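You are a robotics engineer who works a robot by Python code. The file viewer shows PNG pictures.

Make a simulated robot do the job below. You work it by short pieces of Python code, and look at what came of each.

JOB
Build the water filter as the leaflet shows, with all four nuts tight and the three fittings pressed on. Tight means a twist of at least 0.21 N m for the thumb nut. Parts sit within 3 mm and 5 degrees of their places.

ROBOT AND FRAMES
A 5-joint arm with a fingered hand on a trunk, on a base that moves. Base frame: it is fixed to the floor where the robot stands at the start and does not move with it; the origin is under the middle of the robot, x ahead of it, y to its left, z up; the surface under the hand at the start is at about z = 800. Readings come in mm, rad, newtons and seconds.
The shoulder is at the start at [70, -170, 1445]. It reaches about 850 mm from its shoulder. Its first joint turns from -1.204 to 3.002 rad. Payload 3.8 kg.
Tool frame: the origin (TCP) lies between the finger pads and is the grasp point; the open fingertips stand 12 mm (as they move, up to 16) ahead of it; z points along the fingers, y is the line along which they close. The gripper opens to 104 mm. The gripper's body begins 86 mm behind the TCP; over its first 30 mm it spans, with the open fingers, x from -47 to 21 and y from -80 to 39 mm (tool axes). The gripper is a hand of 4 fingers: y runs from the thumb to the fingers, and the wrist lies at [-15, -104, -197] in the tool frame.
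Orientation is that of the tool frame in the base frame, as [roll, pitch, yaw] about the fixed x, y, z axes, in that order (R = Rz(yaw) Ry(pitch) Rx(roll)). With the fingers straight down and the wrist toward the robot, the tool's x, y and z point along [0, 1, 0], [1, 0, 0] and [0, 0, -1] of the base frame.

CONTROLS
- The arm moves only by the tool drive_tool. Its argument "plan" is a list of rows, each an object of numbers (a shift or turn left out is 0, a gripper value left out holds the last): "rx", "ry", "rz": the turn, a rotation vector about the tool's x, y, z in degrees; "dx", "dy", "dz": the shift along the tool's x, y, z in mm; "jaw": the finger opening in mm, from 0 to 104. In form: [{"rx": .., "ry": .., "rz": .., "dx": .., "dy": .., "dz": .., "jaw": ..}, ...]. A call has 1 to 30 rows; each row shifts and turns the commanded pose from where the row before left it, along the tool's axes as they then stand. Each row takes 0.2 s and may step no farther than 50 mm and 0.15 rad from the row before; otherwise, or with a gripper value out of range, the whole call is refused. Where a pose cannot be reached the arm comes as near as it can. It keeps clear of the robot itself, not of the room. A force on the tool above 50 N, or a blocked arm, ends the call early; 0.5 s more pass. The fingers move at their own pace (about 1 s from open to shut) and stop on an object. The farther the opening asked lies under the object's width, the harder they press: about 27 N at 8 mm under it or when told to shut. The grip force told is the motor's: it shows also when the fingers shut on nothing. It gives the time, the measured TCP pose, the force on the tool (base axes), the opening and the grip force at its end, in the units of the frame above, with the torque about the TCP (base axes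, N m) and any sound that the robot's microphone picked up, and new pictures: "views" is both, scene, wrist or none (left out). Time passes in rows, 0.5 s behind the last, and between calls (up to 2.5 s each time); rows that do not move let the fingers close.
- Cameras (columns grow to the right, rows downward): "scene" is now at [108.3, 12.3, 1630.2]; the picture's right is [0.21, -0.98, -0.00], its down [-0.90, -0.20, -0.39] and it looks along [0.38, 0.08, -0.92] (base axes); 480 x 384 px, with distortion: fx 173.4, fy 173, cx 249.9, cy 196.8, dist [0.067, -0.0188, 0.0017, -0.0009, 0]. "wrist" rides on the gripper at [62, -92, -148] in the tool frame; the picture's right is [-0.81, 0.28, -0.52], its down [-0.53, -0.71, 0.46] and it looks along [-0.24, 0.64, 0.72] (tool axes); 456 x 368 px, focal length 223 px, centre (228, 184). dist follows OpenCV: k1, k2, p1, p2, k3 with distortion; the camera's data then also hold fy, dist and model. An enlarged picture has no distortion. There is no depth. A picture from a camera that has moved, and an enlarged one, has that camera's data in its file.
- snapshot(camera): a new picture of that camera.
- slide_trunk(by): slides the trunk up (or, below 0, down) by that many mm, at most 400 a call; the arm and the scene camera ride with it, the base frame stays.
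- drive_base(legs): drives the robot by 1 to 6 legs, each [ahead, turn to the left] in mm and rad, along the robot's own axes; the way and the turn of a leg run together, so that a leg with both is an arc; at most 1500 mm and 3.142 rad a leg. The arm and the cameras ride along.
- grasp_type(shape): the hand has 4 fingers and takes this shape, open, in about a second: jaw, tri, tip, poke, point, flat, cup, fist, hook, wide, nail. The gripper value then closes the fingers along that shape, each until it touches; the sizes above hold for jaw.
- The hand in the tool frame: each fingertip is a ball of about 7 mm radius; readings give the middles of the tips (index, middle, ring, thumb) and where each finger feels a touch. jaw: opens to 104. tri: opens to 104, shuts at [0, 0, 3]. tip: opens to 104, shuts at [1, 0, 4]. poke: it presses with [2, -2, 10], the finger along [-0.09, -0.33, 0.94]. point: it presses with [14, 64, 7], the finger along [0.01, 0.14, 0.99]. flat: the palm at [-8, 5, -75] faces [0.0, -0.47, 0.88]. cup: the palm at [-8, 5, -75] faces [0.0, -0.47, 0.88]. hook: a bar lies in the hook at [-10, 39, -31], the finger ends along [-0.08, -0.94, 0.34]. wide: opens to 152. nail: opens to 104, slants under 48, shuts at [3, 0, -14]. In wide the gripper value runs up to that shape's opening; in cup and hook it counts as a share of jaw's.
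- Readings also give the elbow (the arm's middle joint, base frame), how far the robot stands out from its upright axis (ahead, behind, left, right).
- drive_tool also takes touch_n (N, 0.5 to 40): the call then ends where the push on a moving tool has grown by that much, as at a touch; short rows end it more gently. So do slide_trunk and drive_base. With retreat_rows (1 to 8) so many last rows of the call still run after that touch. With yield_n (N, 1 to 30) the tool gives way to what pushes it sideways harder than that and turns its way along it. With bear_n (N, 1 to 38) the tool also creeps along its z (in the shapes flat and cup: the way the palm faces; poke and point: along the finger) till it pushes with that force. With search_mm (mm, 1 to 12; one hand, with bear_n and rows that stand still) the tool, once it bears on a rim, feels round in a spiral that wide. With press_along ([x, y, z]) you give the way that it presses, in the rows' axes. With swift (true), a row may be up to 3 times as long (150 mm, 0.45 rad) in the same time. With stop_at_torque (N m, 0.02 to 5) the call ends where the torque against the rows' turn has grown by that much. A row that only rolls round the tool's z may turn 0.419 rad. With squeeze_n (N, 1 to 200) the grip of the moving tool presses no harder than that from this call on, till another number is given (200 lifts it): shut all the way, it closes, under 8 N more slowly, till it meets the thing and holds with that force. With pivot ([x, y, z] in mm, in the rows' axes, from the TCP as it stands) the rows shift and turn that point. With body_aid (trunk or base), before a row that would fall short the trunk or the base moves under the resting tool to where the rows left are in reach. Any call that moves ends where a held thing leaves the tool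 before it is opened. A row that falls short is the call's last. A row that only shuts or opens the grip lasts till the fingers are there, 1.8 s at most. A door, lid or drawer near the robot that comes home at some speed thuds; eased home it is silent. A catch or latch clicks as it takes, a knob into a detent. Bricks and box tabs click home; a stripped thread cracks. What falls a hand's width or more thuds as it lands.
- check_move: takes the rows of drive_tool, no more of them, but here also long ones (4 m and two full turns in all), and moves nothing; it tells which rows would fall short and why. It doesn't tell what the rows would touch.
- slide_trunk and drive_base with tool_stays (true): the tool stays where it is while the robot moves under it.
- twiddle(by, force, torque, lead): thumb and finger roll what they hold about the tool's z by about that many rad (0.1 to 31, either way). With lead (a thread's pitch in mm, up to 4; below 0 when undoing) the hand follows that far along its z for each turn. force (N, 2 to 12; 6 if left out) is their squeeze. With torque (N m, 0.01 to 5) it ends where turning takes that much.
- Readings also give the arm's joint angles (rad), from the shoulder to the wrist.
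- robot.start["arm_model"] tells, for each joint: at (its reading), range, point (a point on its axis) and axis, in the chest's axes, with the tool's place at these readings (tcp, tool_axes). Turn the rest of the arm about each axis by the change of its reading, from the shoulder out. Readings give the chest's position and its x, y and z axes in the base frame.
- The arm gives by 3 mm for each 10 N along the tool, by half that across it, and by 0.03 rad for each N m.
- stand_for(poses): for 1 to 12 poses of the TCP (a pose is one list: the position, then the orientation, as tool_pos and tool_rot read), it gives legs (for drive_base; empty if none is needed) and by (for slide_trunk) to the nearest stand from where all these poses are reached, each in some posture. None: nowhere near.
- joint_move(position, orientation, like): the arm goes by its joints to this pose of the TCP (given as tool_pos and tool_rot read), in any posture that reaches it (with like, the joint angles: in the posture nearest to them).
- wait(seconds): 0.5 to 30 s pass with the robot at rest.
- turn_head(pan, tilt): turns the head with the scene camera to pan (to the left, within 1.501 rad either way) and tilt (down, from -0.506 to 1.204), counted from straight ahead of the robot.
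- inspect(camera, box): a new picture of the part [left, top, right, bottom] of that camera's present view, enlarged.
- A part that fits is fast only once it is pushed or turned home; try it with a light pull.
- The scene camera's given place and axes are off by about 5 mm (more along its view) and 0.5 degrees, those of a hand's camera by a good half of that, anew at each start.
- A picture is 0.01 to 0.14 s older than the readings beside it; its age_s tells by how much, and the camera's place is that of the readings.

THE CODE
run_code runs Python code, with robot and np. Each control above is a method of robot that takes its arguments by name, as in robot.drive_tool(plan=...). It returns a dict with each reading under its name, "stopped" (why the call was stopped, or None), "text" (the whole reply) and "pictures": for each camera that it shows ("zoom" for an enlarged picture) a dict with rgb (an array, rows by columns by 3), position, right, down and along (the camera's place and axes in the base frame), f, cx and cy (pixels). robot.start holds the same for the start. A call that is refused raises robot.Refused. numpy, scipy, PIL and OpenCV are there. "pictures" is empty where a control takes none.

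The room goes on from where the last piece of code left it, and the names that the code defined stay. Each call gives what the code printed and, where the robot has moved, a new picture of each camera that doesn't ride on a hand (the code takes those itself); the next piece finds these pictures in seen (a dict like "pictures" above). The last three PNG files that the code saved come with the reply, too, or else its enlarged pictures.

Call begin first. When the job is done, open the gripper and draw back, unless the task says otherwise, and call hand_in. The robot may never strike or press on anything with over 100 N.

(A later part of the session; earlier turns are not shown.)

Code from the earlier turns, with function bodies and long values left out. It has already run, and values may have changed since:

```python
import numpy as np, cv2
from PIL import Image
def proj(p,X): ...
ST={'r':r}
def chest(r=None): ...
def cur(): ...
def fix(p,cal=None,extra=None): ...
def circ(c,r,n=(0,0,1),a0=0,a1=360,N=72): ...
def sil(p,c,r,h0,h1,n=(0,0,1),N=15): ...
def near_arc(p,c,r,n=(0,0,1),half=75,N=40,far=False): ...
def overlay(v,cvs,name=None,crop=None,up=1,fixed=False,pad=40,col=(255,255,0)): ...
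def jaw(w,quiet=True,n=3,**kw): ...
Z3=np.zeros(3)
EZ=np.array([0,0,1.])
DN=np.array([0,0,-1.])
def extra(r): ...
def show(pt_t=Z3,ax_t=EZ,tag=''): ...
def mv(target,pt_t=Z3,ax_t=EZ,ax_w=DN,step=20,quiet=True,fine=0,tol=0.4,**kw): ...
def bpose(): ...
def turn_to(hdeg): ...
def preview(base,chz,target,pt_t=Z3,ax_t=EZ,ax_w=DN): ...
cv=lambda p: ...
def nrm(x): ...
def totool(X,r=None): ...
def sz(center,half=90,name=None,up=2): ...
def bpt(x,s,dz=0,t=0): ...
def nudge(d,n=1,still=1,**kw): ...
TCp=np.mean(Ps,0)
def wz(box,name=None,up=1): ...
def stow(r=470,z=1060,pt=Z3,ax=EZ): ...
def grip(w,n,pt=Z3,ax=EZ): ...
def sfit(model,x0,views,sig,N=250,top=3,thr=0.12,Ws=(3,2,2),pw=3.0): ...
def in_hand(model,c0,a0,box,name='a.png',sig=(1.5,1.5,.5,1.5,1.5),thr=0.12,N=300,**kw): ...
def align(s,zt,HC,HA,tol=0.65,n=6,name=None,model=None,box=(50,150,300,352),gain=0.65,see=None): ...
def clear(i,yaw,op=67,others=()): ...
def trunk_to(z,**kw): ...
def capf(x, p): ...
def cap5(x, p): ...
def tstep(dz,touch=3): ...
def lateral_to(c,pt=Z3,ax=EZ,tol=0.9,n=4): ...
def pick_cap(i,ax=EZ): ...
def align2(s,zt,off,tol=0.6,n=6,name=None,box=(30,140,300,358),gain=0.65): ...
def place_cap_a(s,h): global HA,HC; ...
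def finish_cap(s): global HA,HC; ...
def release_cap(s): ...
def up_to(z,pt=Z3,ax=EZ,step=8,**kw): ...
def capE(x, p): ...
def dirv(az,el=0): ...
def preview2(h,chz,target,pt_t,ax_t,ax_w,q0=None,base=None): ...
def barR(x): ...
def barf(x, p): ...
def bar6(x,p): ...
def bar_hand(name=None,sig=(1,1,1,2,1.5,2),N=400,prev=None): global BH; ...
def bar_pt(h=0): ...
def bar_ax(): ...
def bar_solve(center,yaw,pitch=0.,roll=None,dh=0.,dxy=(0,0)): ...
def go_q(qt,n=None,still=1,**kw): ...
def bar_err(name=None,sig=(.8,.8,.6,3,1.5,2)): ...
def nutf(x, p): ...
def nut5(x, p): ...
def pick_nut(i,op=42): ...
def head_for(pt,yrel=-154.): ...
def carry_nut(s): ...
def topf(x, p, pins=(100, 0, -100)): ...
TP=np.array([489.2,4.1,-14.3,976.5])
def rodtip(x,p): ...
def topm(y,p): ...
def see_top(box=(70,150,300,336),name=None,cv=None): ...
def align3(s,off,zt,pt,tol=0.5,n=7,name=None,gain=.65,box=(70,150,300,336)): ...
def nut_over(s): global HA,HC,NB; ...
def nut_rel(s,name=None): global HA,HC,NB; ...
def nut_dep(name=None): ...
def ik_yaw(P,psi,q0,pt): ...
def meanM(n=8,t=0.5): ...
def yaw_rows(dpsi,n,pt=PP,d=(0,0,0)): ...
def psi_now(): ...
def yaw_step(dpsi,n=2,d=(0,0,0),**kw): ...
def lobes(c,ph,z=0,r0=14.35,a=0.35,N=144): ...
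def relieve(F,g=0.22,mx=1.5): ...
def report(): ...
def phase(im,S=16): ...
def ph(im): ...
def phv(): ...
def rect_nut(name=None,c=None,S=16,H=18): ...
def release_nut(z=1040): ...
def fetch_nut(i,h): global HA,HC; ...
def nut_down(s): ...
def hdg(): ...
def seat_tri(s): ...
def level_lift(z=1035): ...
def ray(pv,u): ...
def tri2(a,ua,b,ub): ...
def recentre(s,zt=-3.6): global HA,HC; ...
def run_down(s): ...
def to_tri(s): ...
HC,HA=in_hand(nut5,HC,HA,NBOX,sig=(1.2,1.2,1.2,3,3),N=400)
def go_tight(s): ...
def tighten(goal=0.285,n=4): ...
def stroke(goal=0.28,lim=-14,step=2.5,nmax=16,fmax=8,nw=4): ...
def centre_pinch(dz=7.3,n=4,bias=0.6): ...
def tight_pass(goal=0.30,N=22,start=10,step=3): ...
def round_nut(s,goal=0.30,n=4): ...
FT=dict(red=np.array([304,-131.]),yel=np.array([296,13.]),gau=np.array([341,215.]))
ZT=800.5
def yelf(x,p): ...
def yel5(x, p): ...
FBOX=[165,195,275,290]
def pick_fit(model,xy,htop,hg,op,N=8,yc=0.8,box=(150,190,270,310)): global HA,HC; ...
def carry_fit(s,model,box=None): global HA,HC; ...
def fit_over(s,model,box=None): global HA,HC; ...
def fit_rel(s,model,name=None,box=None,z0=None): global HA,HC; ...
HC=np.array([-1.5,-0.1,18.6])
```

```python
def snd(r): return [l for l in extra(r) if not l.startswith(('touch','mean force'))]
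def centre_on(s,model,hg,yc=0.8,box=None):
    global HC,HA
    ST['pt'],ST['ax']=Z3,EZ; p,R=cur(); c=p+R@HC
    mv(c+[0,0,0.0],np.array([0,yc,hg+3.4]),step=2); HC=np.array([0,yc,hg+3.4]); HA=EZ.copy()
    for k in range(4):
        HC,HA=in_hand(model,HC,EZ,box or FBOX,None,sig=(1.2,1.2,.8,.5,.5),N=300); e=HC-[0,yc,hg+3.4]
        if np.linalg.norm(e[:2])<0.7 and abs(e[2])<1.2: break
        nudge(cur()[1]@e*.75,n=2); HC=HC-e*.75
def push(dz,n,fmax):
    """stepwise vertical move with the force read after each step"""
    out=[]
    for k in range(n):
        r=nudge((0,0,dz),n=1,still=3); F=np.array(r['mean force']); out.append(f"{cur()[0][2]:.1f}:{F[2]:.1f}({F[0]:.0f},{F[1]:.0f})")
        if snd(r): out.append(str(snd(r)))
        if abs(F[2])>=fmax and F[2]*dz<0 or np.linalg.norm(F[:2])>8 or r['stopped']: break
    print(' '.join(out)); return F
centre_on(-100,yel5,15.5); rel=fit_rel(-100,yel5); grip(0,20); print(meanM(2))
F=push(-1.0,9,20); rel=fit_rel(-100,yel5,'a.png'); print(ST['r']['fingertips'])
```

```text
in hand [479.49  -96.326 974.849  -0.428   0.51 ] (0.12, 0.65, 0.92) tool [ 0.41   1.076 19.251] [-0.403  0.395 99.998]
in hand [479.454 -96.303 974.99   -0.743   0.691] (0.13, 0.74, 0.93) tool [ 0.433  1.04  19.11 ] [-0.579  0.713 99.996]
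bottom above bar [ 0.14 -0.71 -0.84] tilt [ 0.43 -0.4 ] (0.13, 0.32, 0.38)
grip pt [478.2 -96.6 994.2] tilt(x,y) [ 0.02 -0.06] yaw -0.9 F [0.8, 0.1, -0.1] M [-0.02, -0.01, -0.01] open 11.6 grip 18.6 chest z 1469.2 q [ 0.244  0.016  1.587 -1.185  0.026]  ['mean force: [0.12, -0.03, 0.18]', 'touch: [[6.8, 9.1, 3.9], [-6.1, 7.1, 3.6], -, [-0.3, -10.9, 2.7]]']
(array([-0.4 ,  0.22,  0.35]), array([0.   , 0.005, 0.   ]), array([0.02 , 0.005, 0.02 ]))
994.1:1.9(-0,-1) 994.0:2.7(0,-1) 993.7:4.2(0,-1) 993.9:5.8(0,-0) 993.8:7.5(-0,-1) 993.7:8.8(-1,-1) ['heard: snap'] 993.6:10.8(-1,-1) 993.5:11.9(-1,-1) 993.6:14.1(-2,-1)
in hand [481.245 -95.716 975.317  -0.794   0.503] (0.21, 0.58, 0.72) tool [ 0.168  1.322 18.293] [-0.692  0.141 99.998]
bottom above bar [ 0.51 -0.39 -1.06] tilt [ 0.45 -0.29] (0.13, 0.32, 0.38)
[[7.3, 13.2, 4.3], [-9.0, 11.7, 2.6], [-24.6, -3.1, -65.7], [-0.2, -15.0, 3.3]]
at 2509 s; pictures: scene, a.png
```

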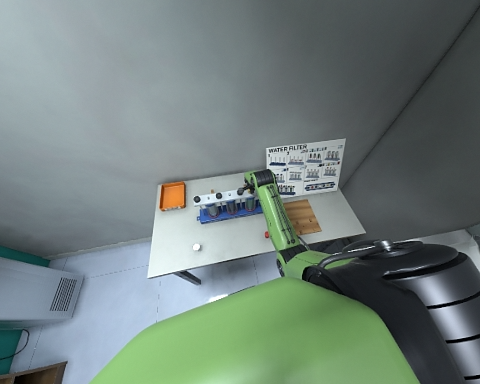

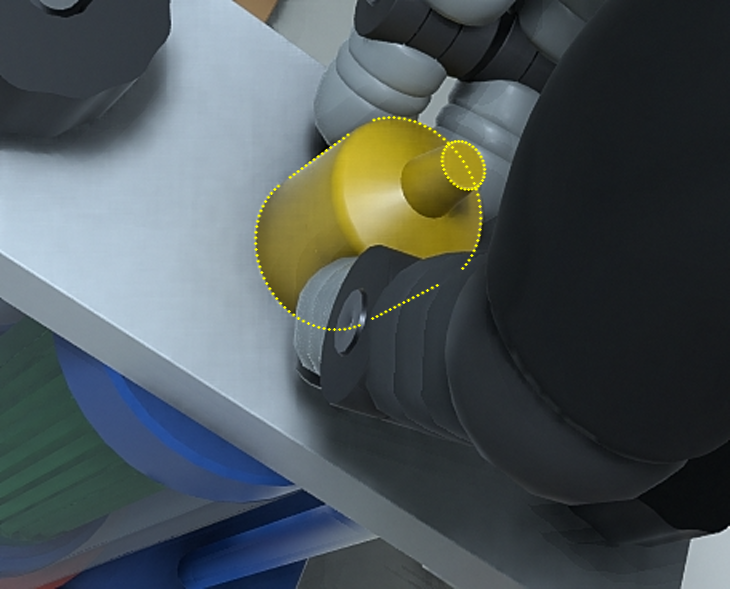

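```python
F=push(1.0,13,2.5); rel=fit_rel(-100,yel5)
nudge((0,0,-1.5),n=1); jaw(38,n=4); rel=fit_rel(-100,yel5,'a.png')
```

```text
993.7:12.8(-2,-1) 993.7:10.8(-2,-1) 993.9:9.2(-1,-1) 994.0:7.8(-1,-1) 994.1:6.0(-0,-1) 994.4:4.2(0,-0) 993.5:4.1(0,-1) 993.6:2.9(-0,-0) 995.5:0.8(0,-1) 995.8:-0.4(0,0) 996.0:-5.1(-0,1)
in hand [480.165 -95.399 977.312  -1.069   0.905] (0.09, 0.56, 0.71) tool [ 0.512  0.848 18.689] [-0.891  1.022 99.991]
bottom above bar [ 0.01 -0.16 -0.01] tilt [ 0.61 -0.52] (0.16, 0.32, 0.38)
in hand [479.402 -96.375 977.142  -1.169   0.829] (0.1, 0.68, 0.93) tool [ 0.536  0.843 19.76 ] [-0.814  0.92  99.992]
bottom above bar [ 0.13 -0.23 -0.28] tilt [ 0.67 -0.47] (0.15, 0.3, 0.37)
at 2523 s; pictures: scene, a.png
```

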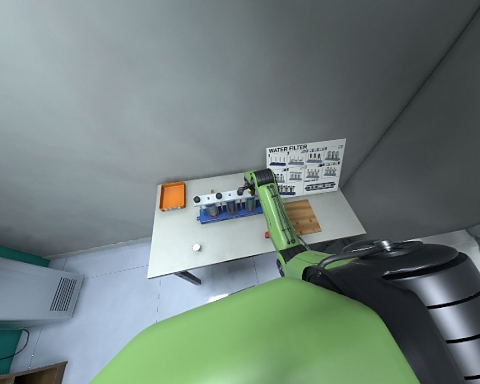

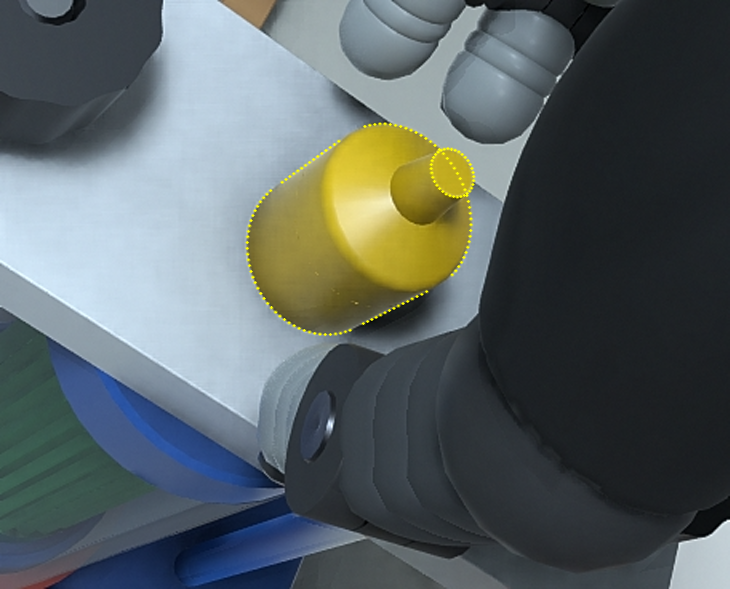

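```python
ST['pt'],ST['ax']=Z3,EZ; nudge((0,0,36),n=7); stow(440,1060)
turn_to(head_for(FT['gau'],-160)); jaw(60); mv([*FT['gau'],1010],step=12); trunk_to(1420); mv([*FT['gau'],900],step=10,quiet=False)
za=wz([140,185,270,310],'a.png',1.6)
p,R=cur(); mv(np.r_[FT['gau'],872]-50*R[:,0],step=10,quiet=False); zb=wz([90,160,230,300],'b.png',1.6)
```

```text
pt [340.4 214.4 896.6] tilt(x,y) [-0.13  0.11] yaw 39.2 F [-0.3, -0.5, -0.5] M [0.04, -0.03, 0.0] open 59.3 grip 0.0 chest z 1420.4 q [-0.166 -0.007  1.894 -1.084 -0.005]  
 pt [374.  178.7 874. ] tilt(x,y) [-0.06  0.16] yaw 31.6 F [0.3, -0.2, -0.8] M [0.05, -0.02, -0.02] open 59.3 grip 0.2 chest z 1420.4 q [-0.168  0.112  1.801 -0.993  0.185]
at 2538 s; pictures: scene, a.png, b.png
```

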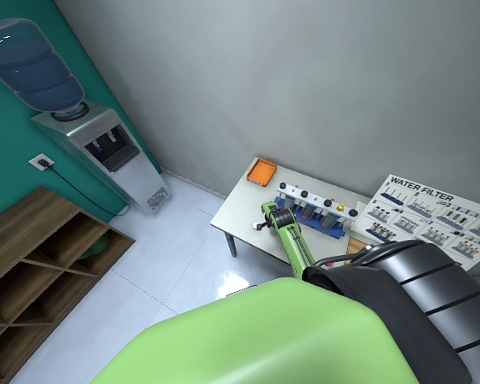

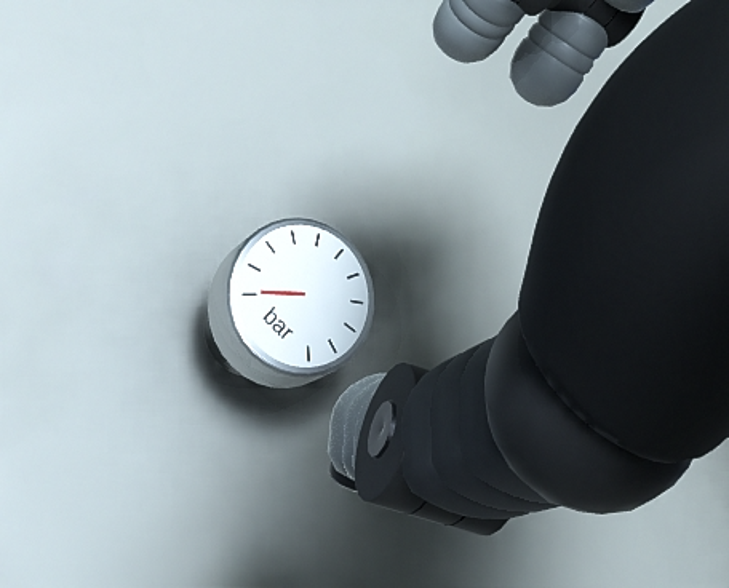

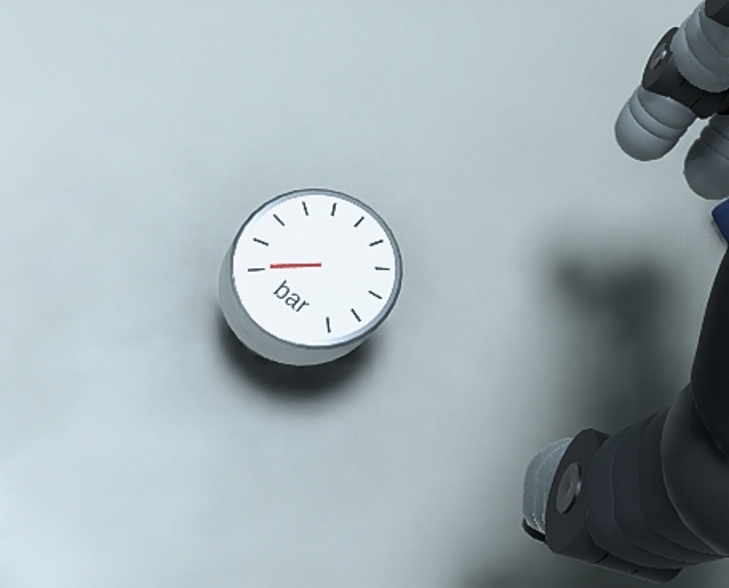

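```python
c,Rc=chest(); t=c+Rc@np.array([335,-215,0]); mv([*t[:2],872],step=10); mv([*t[:2],836],step=8,quiet=False,touch_n=3)
z0=wz([0,0,456,368]); u=proj(fix(z0),[*FT['gau'],818])[0]; print(u)
zc=wz([u[0]-45,u[1]-36,u[0]+45,u[1]+36],'a.png',1.6)
```

```text
pt [303.9 105.  836.6] tilt(x,y) [0.05 0.1 ] yaw 31.8 F [1.4, 0.4, -0.1] M [0.01, 0.01, 0.01] open 59.3 grip 0.1 chest z 1420.4 q [-0.447  0.164  1.866 -0.78   0.25 ]  
[180.903 127.111]
at 2542 s; pictures: scene, a.png
```

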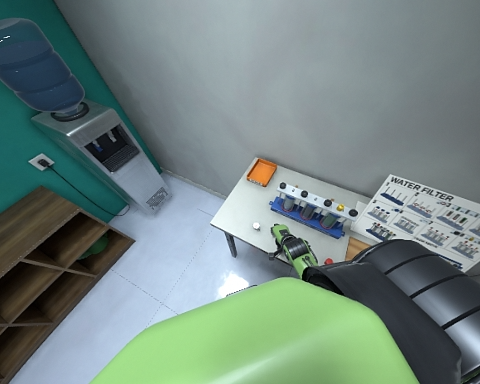

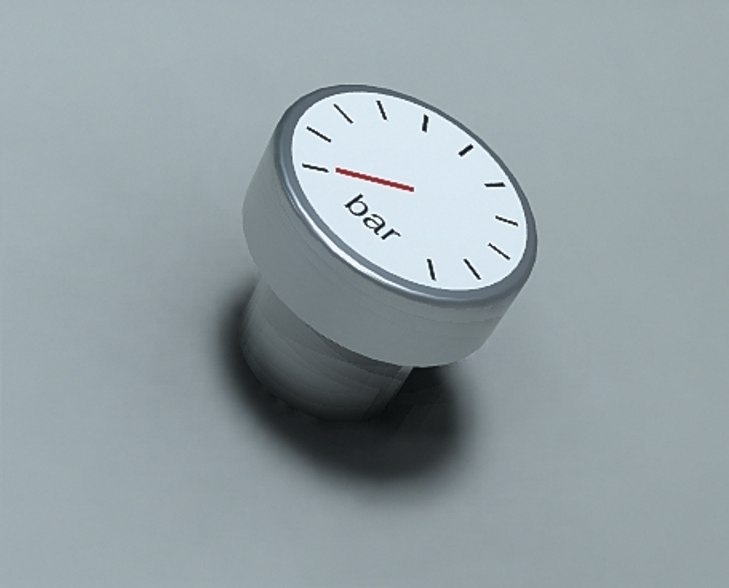

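```python
A,B,C=fix(za),fix(zb),fix(zc)
print(tri2(A,np.array([305,294])/1.6,C,np.array([413,189])/1.6),tri2(B,np.array([321,265])/1.6,C,np.array([413,189])/1.6))
def gauf(x,p):
    c=np.array([x[0],x[1],ZT]); Rd,H,Rh,H0,Rs=x[2:7]
    o=[circ(c+[0,0,H],Rd,N=72),near_arc(p,c+[0,0,H0],Rh,half=80,N=40),near_arc(p,c+[0,0,H-1],Rh-.2,half=70,N=30,far=True)]+sil(p,c,Rh,H0+1,H-2,N=8)
    if p is not None and np.linalg.norm(p['position']-C['position'])<1: o+=[near_arc(p,c+[0,0,.5],Rs,half=75,N=30)]+sil(p,c,Rs,2,8,N=6)
    return o
x,q=sfit(gauf,[341,215,16.3,32,18,20,11],[zc],[2,2,.6,2,.6,2,.6],N=1200); print(x,q)
for v in (za,zb):
    print(sfit(gauf,x,[v],[1.5,1.5,.05,.1,.05,.3,.05],N=400))
Image.fromarray(overlay(zc,lambda p:gauf(x,p),crop='auto',up=2.5)).save('a.png'); GF=x
Image.fromarray(overlay(za,lambda p:gauf(x,p),crop='auto',up=2.5)).save('b.png')
```

```text
(array([339.822, 215.885, 836.781]), np.float64(0.5059243879709213)) (array([341.756, 217.476, 834.794]), np.float64(0.7149125335346271))
[344.515 219.088  16.678  31.455  17.22   19.287  11.15 ] (0.14, 0.6, 0.9)
(array([341.958, 216.425,  16.646,  31.413,  17.184,  19.409,  11.15 ]), (0.2, 0.73, 0.92))
(array([342.737, 218.381,  16.681,  31.494,  17.252,  19.033,  11.15 ]), (0.2, 0.82, 0.97))
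at 2542 s; pictures: a.png, b.png
```

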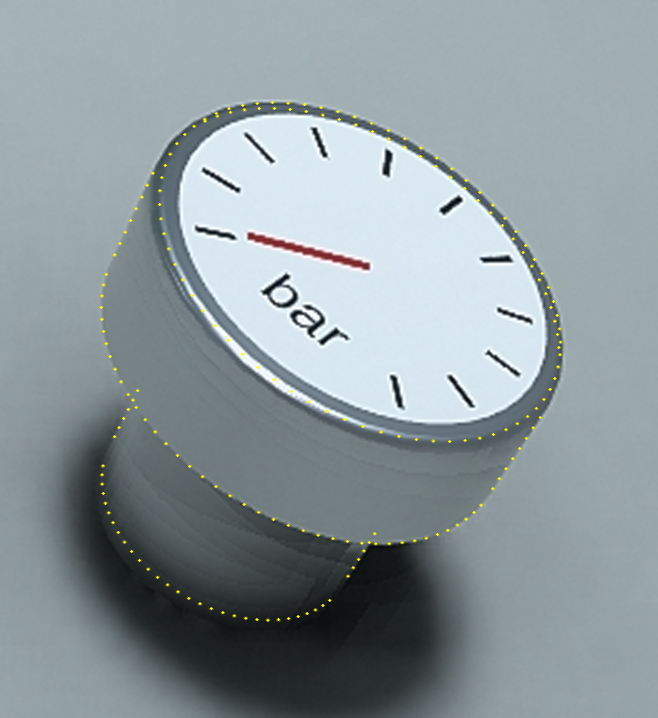

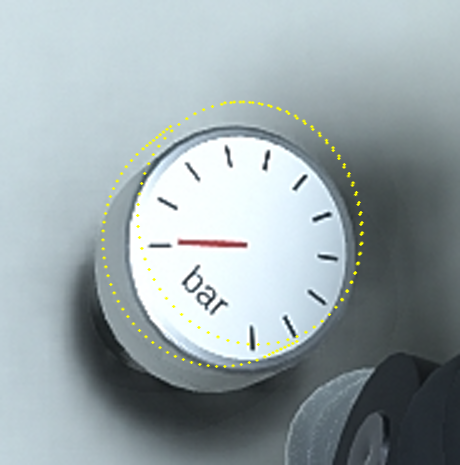

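```python
def gauf(x,p):
    c=np.array([x[0],x[1],ZT]); Rd,H,Rh,H0,Rs=x[2:7]
    o=[circ(c+[0,0,H],Rd,N=72),near_arc(p,c+[0,0,H0],Rh,half=80,N=40),near_arc(p,c+[0,0,H-.7],Rh-.3,half=70,N=30,far=True)]+sil(p,c,Rh,H0+1,H-2,N=8)
    if np.linalg.norm(p['position']-C['position'])<1: o+=[near_arc(p,c+[0,0,.5],Rs,half=75,N=30)]+sil(p,c,Rs,2,8,N=6)
    return o
x,q=sfit(gauf,[344.3,219,15.4,31.8,17.1,19.6,11.1],[zc],[.7,.7,.2,.7,.2,.7,.2],N=800); print(x,q); GF=x
Image.fromarray(overlay(zc,lambda p:gauf(x,p),crop='auto',up=2.5)).save('a.png')
def onz(pv,u,z):
    o,d=ray(pv,u); return o+d*(z-o[2])/d[2]
for pv,u0,u1,u2 in [(A,(305,294),(243,295),(309,361)),(B,(321,265),(248,269.5),(330,332)),(C,(413,189),(302,165),(434,280))]:
    P0,P1,P2=[onz(pv,np.array(u)/1.6,832.3) for u in (u0,u1,u2)]; d1=P1-P0; d2=P2-P0; up=-(d1/np.linalg.norm(d1)+d2/np.linalg.norm(d2))
    print(P0,'needle',np.degrees(np.arctan2(d1[1],d1[0])),'up az',np.degrees(np.arctan2(up[1],up[0])))
b=bpose(); h=head_for(bpt(TP,0),-158); print(h,preview([b[0],b[1],h],1470,bpt(TP,0,28)), np.degrees(TP[2]/150))
for h in (36,38,40,42,44): print(h,preview([b[0],b[1],h],1420,[342.5,217,829]))
```

```text
[344.33  218.942  15.252  31.997  17.25   19.561  11.151] (0.15, 0.81, 0.93)
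[341.852 216.218 832.3  ] needle 157.07946519497997 up az 21.87354914434506
[342.476 218.171 832.3  ] needle 155.78677527175034 up az 21.786518585131894
[344.479 219.053 832.3  ] needle 157.0214980061228 up az 22.057795533581462
10.305701679000396 rel [ 561. -158. -466.] yaw 9.7 q [ 0.233  0.007  1.636 -1.224  0.012] e 0.0 elbow [ 114.  -78. 1147.] -5.4621976469138485
36 rel [ 444. -127. -591.] yaw 39.8 q [-0.114 -0.056  1.6   -0.842 -0.092] e 0.0 elbow [  46.  -27. 1080.]
38 rel [ 439. -143. -591.] yaw 39.6 q [-0.13  -0.024  1.617 -0.841 -0.04 ] e 0.0 elbow [  51.  -34. 1080.]
40 rel [ 434. -158. -591.] yaw 39.5 q [-0.147  0.008  1.633 -0.84   0.013] e 0.0 elbow [  57.  -41. 1080.]
42 rel [ 428. -173. -591.] yaw 39.4 q [-0.165  0.04   1.649 -0.838  0.066] e 0.0 elbow [  63.  -48. 1081.]
44 rel [ 422. -188. -591.] yaw 39.3 q [-0.184  0.073  1.663 -0.836  0.119] e 0.0 elbow [  70.  -55. 1082.]
at 2542 s; pictures: a.png
```

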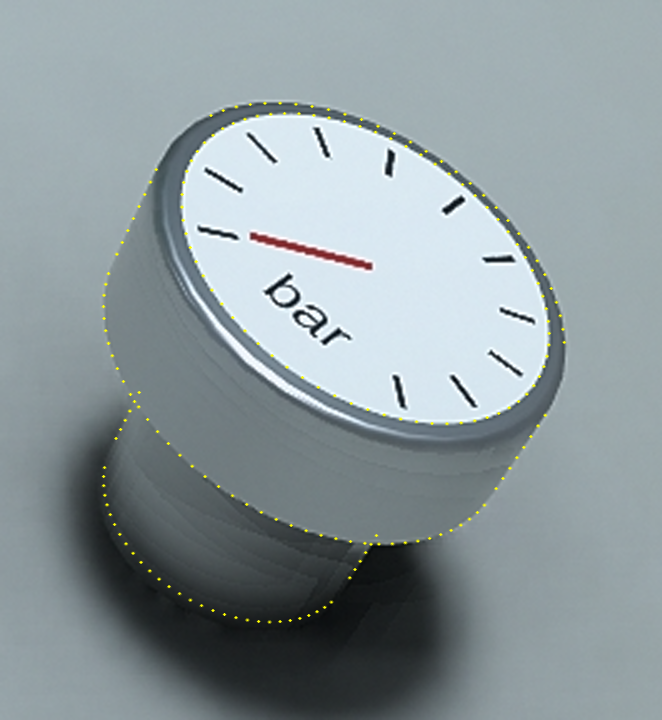

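```python
def gau5(x,p):
    n=nrm(x[3:5]/100); c=x[:3]
    return [circ(c+32*n,15.1,n,N=72),near_arc(p,c+19.8*n,17.05,n,half=80,N=40),near_arc(p,c+31.3*n,16.75,n,half=70,N=30,far=True)]+sil(p,c,17.05,21,30,n,N=8)
p,R=cur(); mv([*p[:2],880],step=8); mv([342.3,216.8,880],step=10)
pick_fit(gau5,np.array([342.3,216.8]),32,25.7,52)
```

```text
located [342.08  217.222 800.77   -0.02    0.025] (0.14, 0.8, 0.85)
located [342.382 216.299 800.682  -0.015   0.081] (0.16, 0.78, 0.88)
  off [ -0.434   0.289 -45.418]
 pt [343.8 215.  829.8] tilt(x,y) [ 0.1  -0.07] yaw 39.4 F [-0.7, 0.3, 0.5] M [0.01, 0.03, -0.01] open 51.4 grip 0.0 chest z 1420.4 q [-0.147 -0.005  1.635 -0.843 -0.012]  
in hand [342.868 215.85  801.012  -0.069   0.161] (0.15, 0.71, 0.82) tool [ 1.306 -0.197 28.785] [  0.032  -0.108 100.   ]
grip pt [341.8 216.6 830. ] tilt(x,y) [ 0.14 -0.11] yaw 39.6 F [-0.4, 0.1, -0.2] M [-0.01, -0.01, 0.0] open 25.9 grip 8.0 chest z 1420.4 q [-0.148 -0.007  1.637 -0.841 -0.012]  ['mean force: [0.25, 0.08, 0.05]', 'touch: [[7.2, 14.7, 3.4], [-6.9, 13.7, 4.3], -, [1.0, -17.3, 2.4]]']
 pt [339.9 215.7 854.5] tilt(x,y) [ 0.01 -0.07] yaw 39.7 F [-0.4, -0.7, -0.4] M [-0.01, 0.01, -0.01] open 25.9 grip 8.0 chest z 1420.4 q [-0.161 -0.009  1.735 -0.929 -0.014]  ['touch: [[6.2, 14.4, 3.9], [-7.4, 13.7, 4.2], -, [0.8, -16.8, 2.5]]']
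in hand [340.49  216.68  825.577   1.49    0.423] (0.13, 0.58, 0.63) tool [ 0.407  1.097 28.922] [ 0.726 -1.358 99.988]
[[9.0, 19.5, 4.3], [-9.3, 18.7, 3.6], [-25.3, -5.5, -65.8], [1.2, -23.2, 2.9]]
at 2560 s; pictures: scene, b.png, a.png
```

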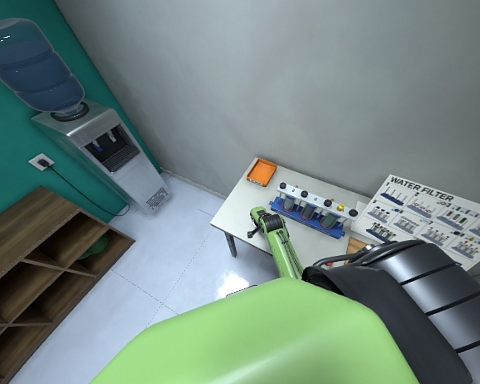

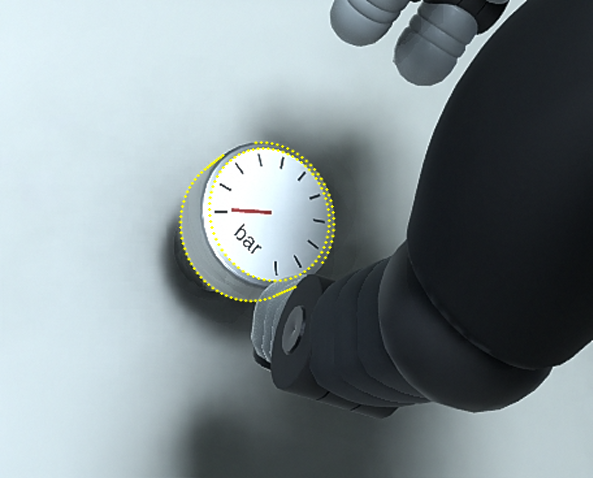

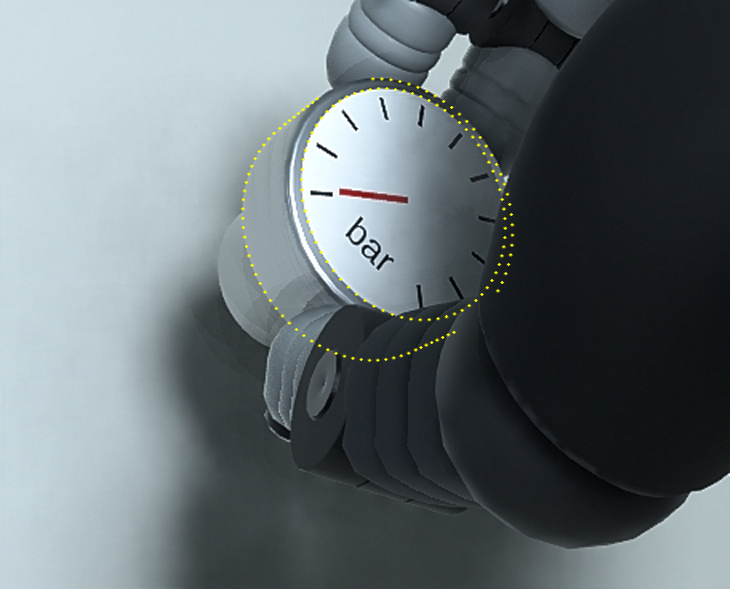

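```python
def gau5(x,p):
    n=nrm(x[3:5]/100); c=x[:3]
    return [circ(c+32*n,15.1,n,N=72),near_arc(p,c+19.8*n,17.05,n,half=80,N=40),near_arc(p,c+31.3*n,16.75,n,half=70,N=30,far=True),near_arc(p,c+.5*n,11,n,half=70,N=36)]+sil(p,c,17.05,21,30,n,N=8)
HC,HA=in_hand(gau5,HC,HA,FBOX,'c.png',sig=(1,1,1,3,3),N=500)
y=carry_fit(0,gau5)
```

```text
in hand [339.124 216.326 826.822   3.122   0.93 ] (0.33, 0.62, 0.6) tool [ 1.005 -0.181 27.677] [ 1.376 -2.936 99.947]
 pt [ 491.7    3.9 1019.7] tilt(x,y) [-0.03 -0.01] yaw 8.8 F [0.8, -0.7, -0.7] M [0.03, 0.0, 0.01] open 26.4 grip 8.2 chest z 1469.0 q [ 0.264  0.019  1.754 -1.374  0.033]  ['touch: [[5.6, 15.6, 4.5], [-7.2, 13.6, 4.3], -, [-0.4, -17.5, 2.4]]']
in hand [ 491.77     3.381 1020.19     1.174   -1.072] (0.19, 0.56, 0.6) tool [ 0.51  -0.138 27.21 ] [ 1.238 -0.937 99.988]
[490.51    3.88  -14.264 975.936] (0.08, 0.62, 0.63)
at 2574 s; pictures: scene, c.png, a.png, b.png
```

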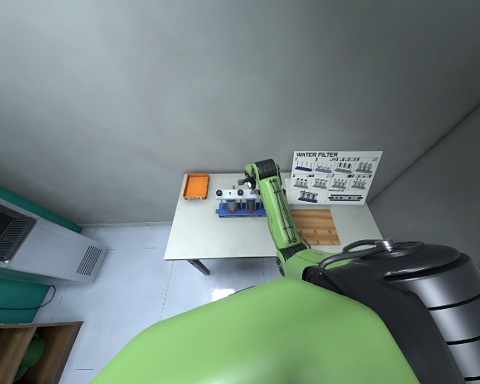

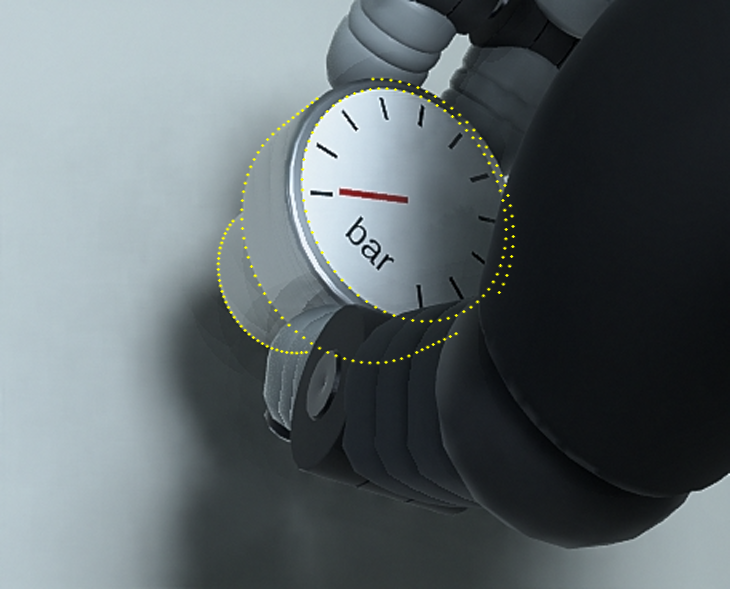

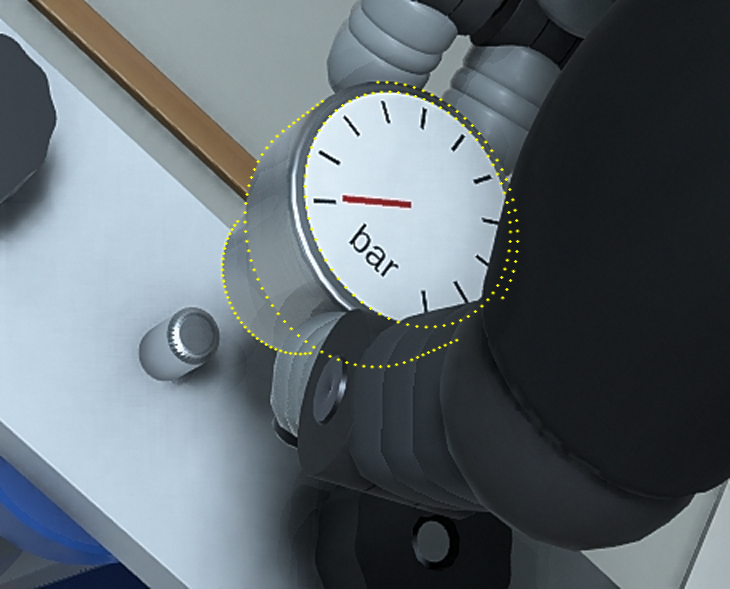

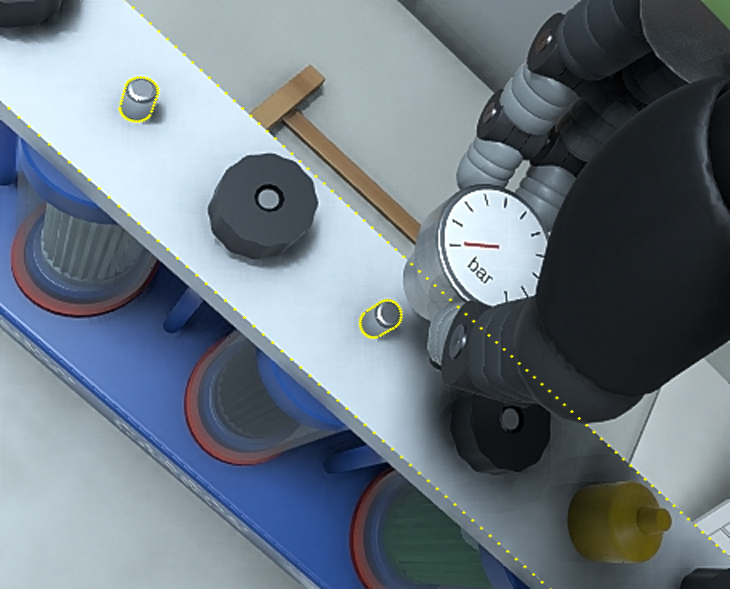

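```python
def fit_down(s,model,z0,box=None):
    global HC
    for k in range(8):
        ray_=HC-TCp; HC=HC+ray_*(z0-HC[2])/ray_[2]
        rel=fit_rel(s,model,box=box); ray_=HC-TCp; c=HC+ray_*(z0-HC[2])*.6/ray_[2]; rel=rel+cur()[1]@(c-HC); ST['pt']=c
        if rel[2]<-1.0: break
        dz=-min(4.0,max(rel[2]-12.5,2.5)) if rel[2]>13 else -4.0
        d=np.r_[np.clip(-rel[:2]*.6*(np.abs(rel[:2])>.4),-.8,.8),dz]
        r=nudge(d,n=7,touch_n=3); F,M,sd=meanM(2); print('   rel',rel.round(1),'F',F,snd(r) if not r['stopped'] else 'touch')
        if F[2]>1.5: break
    return fit_rel(s,model,'a.png',box)
HC=np.array([0.15,0.4,28.2]); y,e=fit_over(0,gau5); rel=fit_down(0,gau5,28.3); show()
```

```text
in hand [486.661   5.484 998.18   -0.856  -0.695] (0.24, 0.52, 0.59) tool [ 0.866  0.181 27.518] [ 1.039  0.202 99.994]
in hand [486.686   5.475 998.138  -0.794  -0.682] (0.3, 0.57, 0.59) tool [ 0.852  0.205 27.56 ] [ 1.037  0.139 99.995]
  top [488.745   4.42  -14.474 976.508] (0.12, 0.5, 0.55) err [ 2.072 -1.059 -5.151]
  top [489.25    3.128 -14.448 975.69 ] (0.11, 0.52, 0.54) err [ 0.377 -0.951 -1.469]
  top [489.987   4.052 -14.317 976.815] (0.12, 0.53, 0.54) err [ 0.377  0.222 -0.243]
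in hand [489.609   3.791 993.579  -0.987  -0.375] (0.35, 0.53, 0.56) tool [ 0.821  0.186 27.518] [ 0.901  0.178 99.996]
bottom above bar [-0.38 -0.26 16.77] tilt [0.57 0.21] (0.12, 0.53, 0.53)
   rel [-0.1 -0.4 16.3] F [-0.2   0.21 -0.24] []
in hand [489.161   3.099 988.495  -0.363  -0.211] (0.3, 0.57, 0.58) tool [ 0.695  0.106 27.502] [ 1.046 -0.466 99.993]
bottom above bar [ 0.16 -0.43 13.2 ] tilt [0.21 0.12] (0.08, 0.48, 0.51)
   rel [ 0.4 -0.6 12.7] F [-0.38  0.1  -0.38] []
in hand [489.072   4.429 987.668   0.882   1.738] (0.25, 0.49, 0.59) tool [ 0.729  0.944 27.537] [-0.862 -2.024 99.976]
bottom above bar [-0.17  0.07 10.23] tilt [-0.51 -1.  ] (0.15, 0.45, 0.52)
   rel [ 0.1 -0.   9.8] F [-0.01 -0.31 -0.32] []
in hand [490.456   4.405 981.335   0.583   4.191] (0.22, 0.46, 0.61) tool [ 0.149  1.227 28.276] [-3.325 -2.154 99.922]
bottom above bar [ 0.63 -0.31  4.71] tilt [-0.33 -2.4 ] (0.1, 0.42, 0.49)
   rel [ 0.6 -0.3  4.7] F [ 0.21 -0.41 -0.24] []
in hand [489.325   3.15  977.804  -1.963   7.265] (0.3, 0.43, 0.61) tool [ 0.026  1.174 27.708] [-6.675 -0.177 99.777]
bottom above bar [ 0.15 -0.29  1.35] tilt [ 1.12 -4.15] (0.14, 0.4, 0.45)
   rel [ 0.4 -0.4  1. ] F [ 0.52 -3.2   0.4 ] touch
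in hand [488.521   3.325 975.381   0.378   1.917] (0.33, 0.42, 0.6) tool [ 0.644  1.579 27.929] [-1.025 -1.558 99.983]
bottom above bar [ 0.53 -0.75 -0.64] tilt [-0.22 -1.1 ] (0.14, 0.36, 0.43)
   rel [ 0.7 -0.8 -0.9] F [ 1.29 -3.3   0.46] touch
in hand [488.592   3.766 974.24    1.719  -0.363] (0.26, 0.47, 0.66) tool [ 1.058  1.814 28.969] [ 1.451 -2.491 99.958]
bottom above bar [ 0.65 -0.28 -1.7 ] tilt [-0.99  0.21] (0.14, 0.37, 0.42)
in hand [489.19    3.526 973.007   2.059  -0.51 ] (0.15, 0.46, 0.64) tool [ 0.729  2.352 30.21 ] [ 1.653 -2.8   99.947]
bottom above bar [ 1.25 -0.55 -2.93] tilt [-1.18  0.29] (0.13, 0.37, 0.42)
 pt [ 486.7    2.6 1003.2] tilt(x,y) [ 0.56 -0.37] yaw 9.8 F [2.4, -2.7, 1.2] M [0.0, -0.01, 0.02] open 22.1 grip 8.2 chest z 1469.5 q [ 0.216  0.016  1.658 -1.22   0.012]  ['mean force: [1.65, -3.5, 0.39]', 'touch: [[9.3, 15.7, 3.0], [-6.3, 14.0, 8.1], -, [0.6, -16.3, 2.4]]']
at 2594 s; pictures: scene, c.png, b.png, a.png
```

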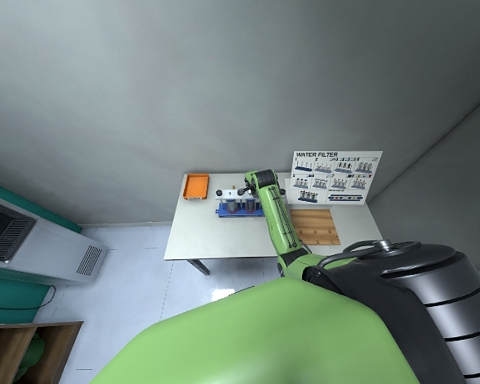

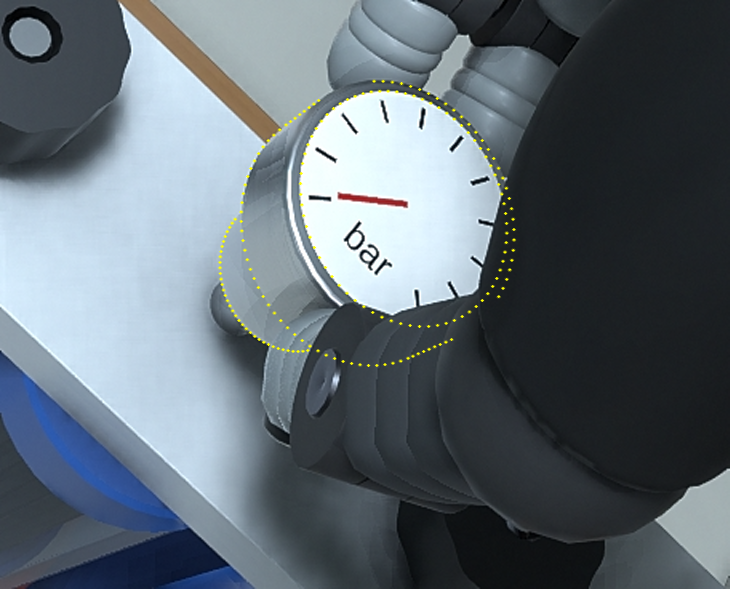

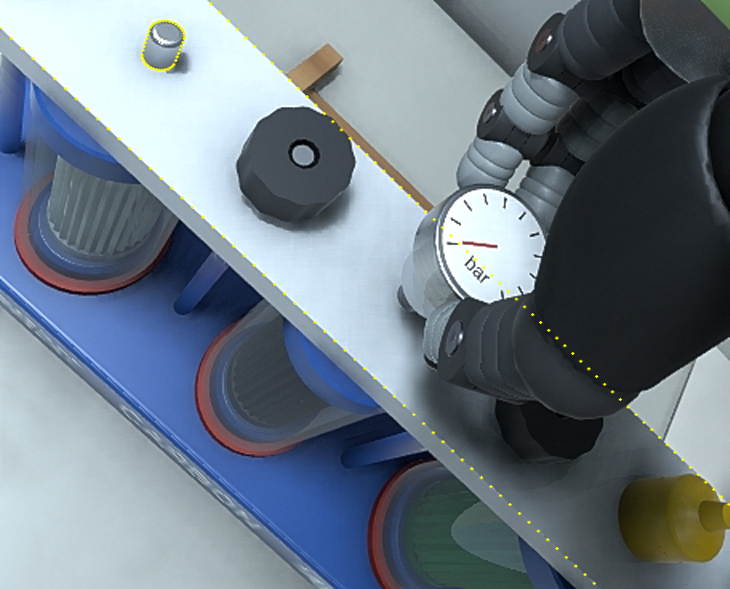

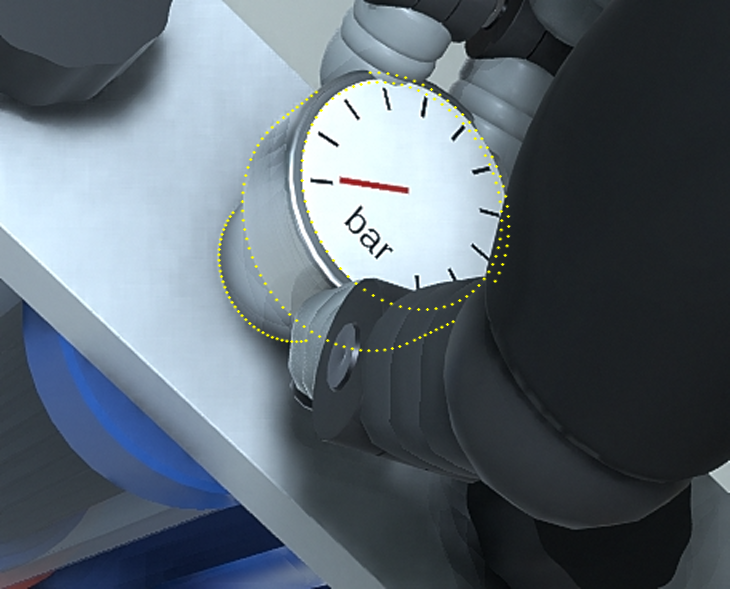

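```python
jaw(48,n=4); show(); HC=totool(bpt(TP,0,0)); HA=EZ.copy(); rel=fit_rel(0,gau5,'a.png'); rel=fit_rel(0,gau5)
def needle():
    z=wz(FBOX); pv=fix(z); im=z['rgb'].astype(int); m=(im[...,0]-im[...,1]>50)&(im[...,0]-im[...,2]>50); p,R=cur(); c=p+R@HC; zt=c[2]+32
    v,u=np.nonzero(m); P=np.array([onz(pv,(a,b),zt) for a,b in zip(u,v)])[:,:2]; P=P[np.linalg.norm(P-c[:2],axis=1)<14]; d=np.linalg.svd(P-P.mean(0))[2][0]; d*=np.sign(d@(P.mean(0)-c[:2]))
    return np.degrees(np.arctan2(d[1],d[0]))-135
print('dial up az',needle())
```

```text
pt [ 488.1    2.5 1003.1] tilt(x,y) [ 0.56 -0.37] yaw 9.8 F [0.5, 0.6, -0.4] M [0.07, -0.04, -0.04] open 48.2 grip 0.1 chest z 1468.6 q [ 0.216  0.016  1.656 -1.22   0.012]  ['mean force: [0.62, -0.69, 0.33]']
in hand [489.27    3.471 976.183   1.075  -0.437] (0.27, 0.8, 0.86) tool [ 0.973  1.087 26.92 ] [ 1.414 -1.844 99.973]
bottom above bar [-0.13  0.25  0.15] tilt [-0.62  0.25] (0.13, 0.36, 0.39)
in hand [489.326   3.456 976.117   0.992  -0.41 ] (0.32, 0.77, 0.86) tool [ 0.949  1.139 26.987] [ 1.373 -1.767 99.975]
bottom above bar [-0.03  0.26  0.01] tilt [-0.57  0.24] (0.12, 0.34, 0.39)
dial up az -12.61860716196908
at 2596 s; pictures: scene, a.png
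```

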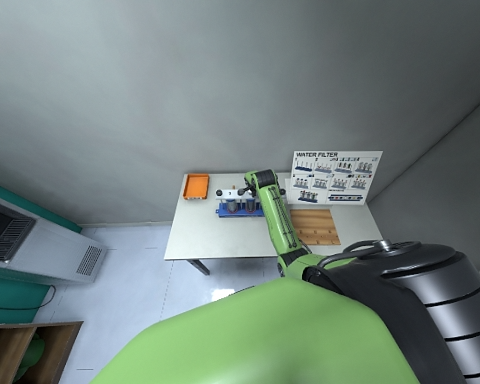

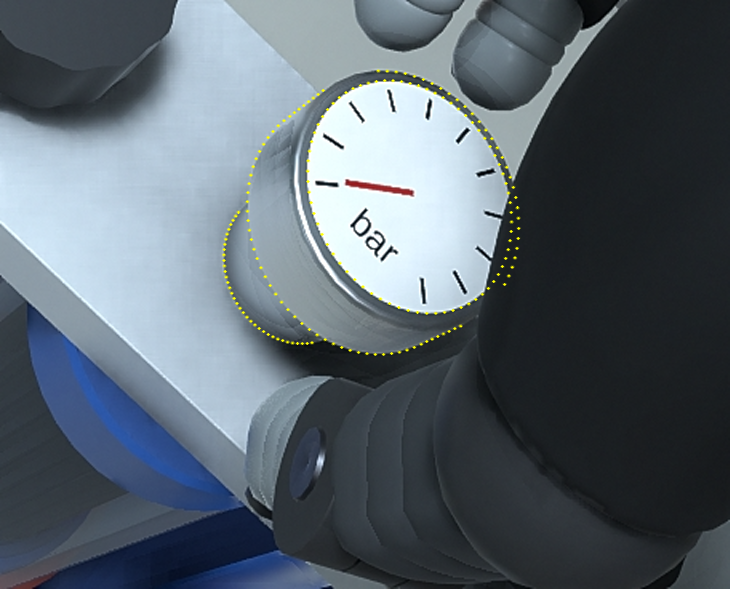

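```python
centre_on(0,gau5,26.5); ST['psi0']=psi_now()
yaw_step(-4,n=2); grip(0,5); HC=totool(bpt(TP,0,0)); print(needle())
for k in range(5):
    e=-5.5-needle(); print('err',e)
    if abs(e)<1.2: break
    r=yaw_step(float(np.clip(e*.8,-3.5,3.5)),n=2); HC=totool(bpt(TP,0,0)); print(r['wrist_force'],r['moment'])
jaw(48,n=4); HC=totool(bpt(TP,0,0)); HA=cur()[1].T@DN; rel=fit_rel(0,gau5,'a.png'); print(needle())
```

```text
in hand [488.67    4.31  976.657   0.503  -0.125] (0.21, 0.68, 0.86) tool [-0.353  1.338 30.043] [ 0.406 -0.416 99.998]
grip pt [ 487.4    3.2 1005.9] tilt(x,y) [-0.09  2.64] yaw 5.3 F [0.8, -0.5, 1.3] M [-0.03, -0.04, -0.02] open 29.0 grip 3.5 chest z 1468.6 q [ 0.218  0.021  1.663 -1.232  0.11 ]  ['mean force: [0.73, -0.13, 0.12]', 'touch: [[6.0, 15.1, 4.0], [-6.6, 15.8, 5.0], -, [-0.7, -17.6, 2.6]]']
-12.797309265501596
err 7.118680960603868
[1.9, -0.2, 0.4] [0.0, -0.02, -0.04]
err 7.272397458639986
[1.5, -0.6, 0.8] [0.03, 0.01, -0.06]
err 6.480049279611521
[1.2, -1.8, 0.0] [-0.02, 0.01, -0.08]
err 4.639205779772112
[1.8, -0.3, 0.1] [-0.03, -0.01, -0.05]
err 3.8717280001147145
[1.1, -0.5, 0.0] [0.0, 0.01, -0.07]
in hand [489.992   4.504 976.021   1.215  -0.683] (0.3, 0.76, 0.85) tool [ 3.294  0.811 29.825] [16.125 -1.117 98.685]
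bottom above bar [ 0.14  0.47 -0.18] tilt [-0.7   0.39] (0.12, 0.25, 0.28)
-7.314862975545722
at 2607 s; pictures: scene, a.png
```

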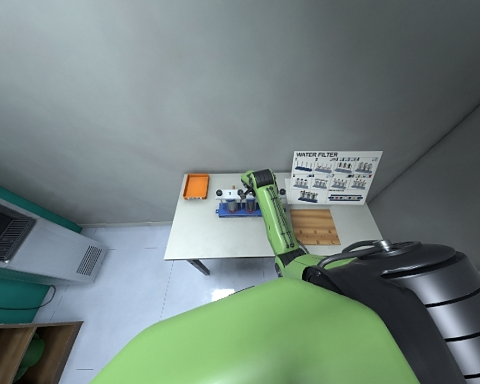

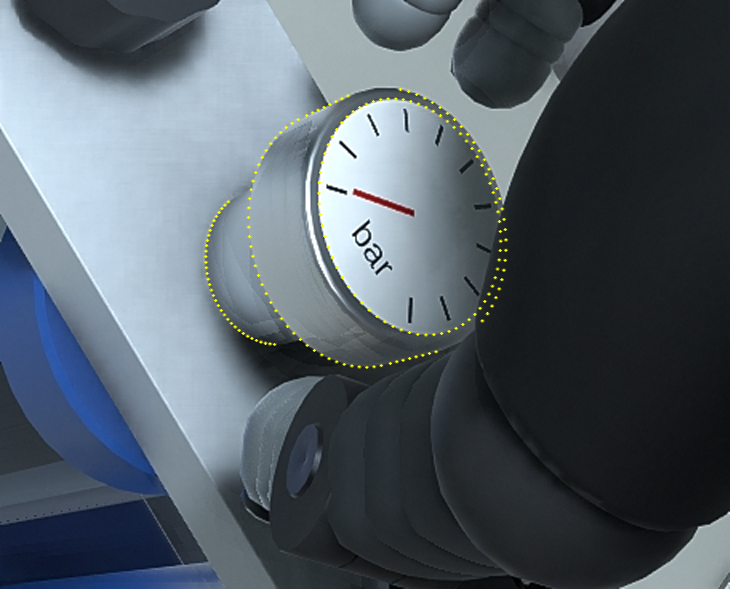

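```python
d=ST['psi0']-psi_now(); yaw_step(d,n=5); HC=totool(bpt(TP,0,0)); HA=EZ.copy()
centre_on(0,gau5,27); grip(0,20); print(meanM(2))
F=push(-1.0,12,13); rel=fit_rel(0,gau5,'a.png'); print(ST['r']['fingertips'],needle())
```

```text
in hand [489.072   3.696 976.898   0.343  -0.489] (0.14, 0.7, 0.9) tool [ 0.516  0.086 30.704] [ 0.337 -0.521 99.998]
in hand [488.825   5.314 977.074   0.557  -0.496] (0.23, 0.75, 0.91) tool [ 0.613  0.864 30.529] [ 0.378 -0.731 99.997]
grip pt [ 487.7    5.  1007.7] tilt(x,y) [0.13 0.14] yaw 9.1 F [-0.3, 0.9, 0.1] M [0.0, -0.02, 0.04] open 25.6 grip 18.1 chest z 1469.1 q [ 0.223  0.016  1.662 -1.237  0.028]  ['mean force: [-0.08, 0.42, 0.4]', 'touch: [[5.7, 16.0, 3.8], [-7.1, 14.4, 3.9], -, [-0.2, -15.9, 2.9]]']
(array([-0.74,  0.5 , -0.09]), array([ 0.01 , -0.035, -0.035]), array([0.   , 0.015, 0.005]))
1007.3:1.8(-1,-1) 1007.3:2.5(0,-1) 1007.1:4.4(-2,-1) 1007.0:5.9(-1,-2) 1007.0:5.8(-1,-1) 1006.8:8.8(-2,-1) 1006.9:9.2(-1,-2) 1006.8:10.1(-2,-2) 1006.6:11.9(-2,-2) 1006.4:13.0(-2,-2)
in hand [488.826   3.041 977.317   0.96   -0.632] (0.2, 0.56, 0.58) tool [ 0.24   0.195 29.087] [ 0.676 -1.807 99.981]
bottom above bar [-0.34  0.01  0.55] tilt [-0.55  0.36] (0.13, 0.39, 0.46)
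[[8.9, 19.0, 2.8], [-8.4, 19.0, 2.8], [-25.4, -3.7, -66.7], [1.3, -21.9, 1.6]] -6.504068959247832
at 2622 s; pictures: scene, a.png
```

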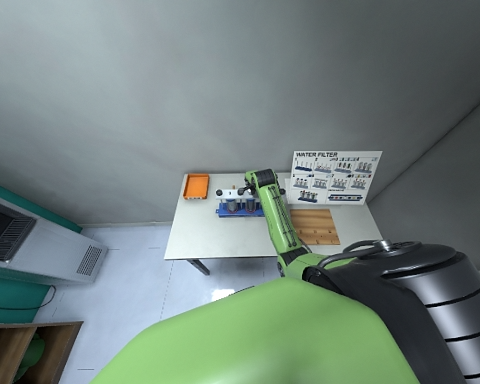

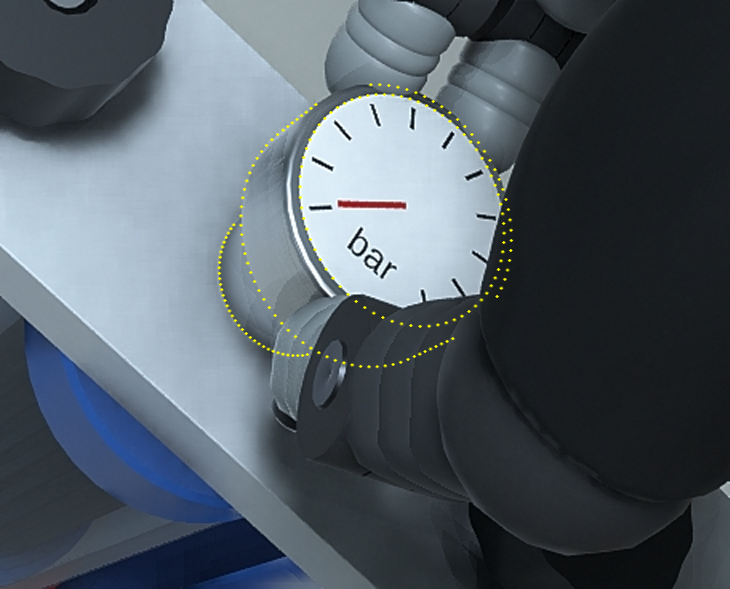

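```python
F=push(1.0,14,3); rel=fit_rel(0,gau5,'a.png')
```

```text
1006.4:12.1(-2,-1) 1006.5:10.7(-3,0) 1006.6:9.4(-3,-0) 1006.7:7.5(-2,-0) 1006.8:5.8(-2,-1) 1005.2:4.2(-1,-0) 1005.3:4.2(-0,-0) 1005.4:3.0(-0,0) 1005.6:1.1(-0,1) 1006.4:0.0(-0,-0) 1006.6:-1.7(-2,-2) 1006.8:-4.5(-2,-1)
in hand [488.902   3.71  976.507   1.211  -0.722] (0.17, 0.51, 0.58) tool [-0.192  0.51  30.292] [ 0.506 -1.038 99.993]
bottom above bar [-0.47  0.2   0.61] tilt [-0.69  0.41] (0.11, 0.43, 0.49)
at 2634 s; pictures: scene, a.png
```

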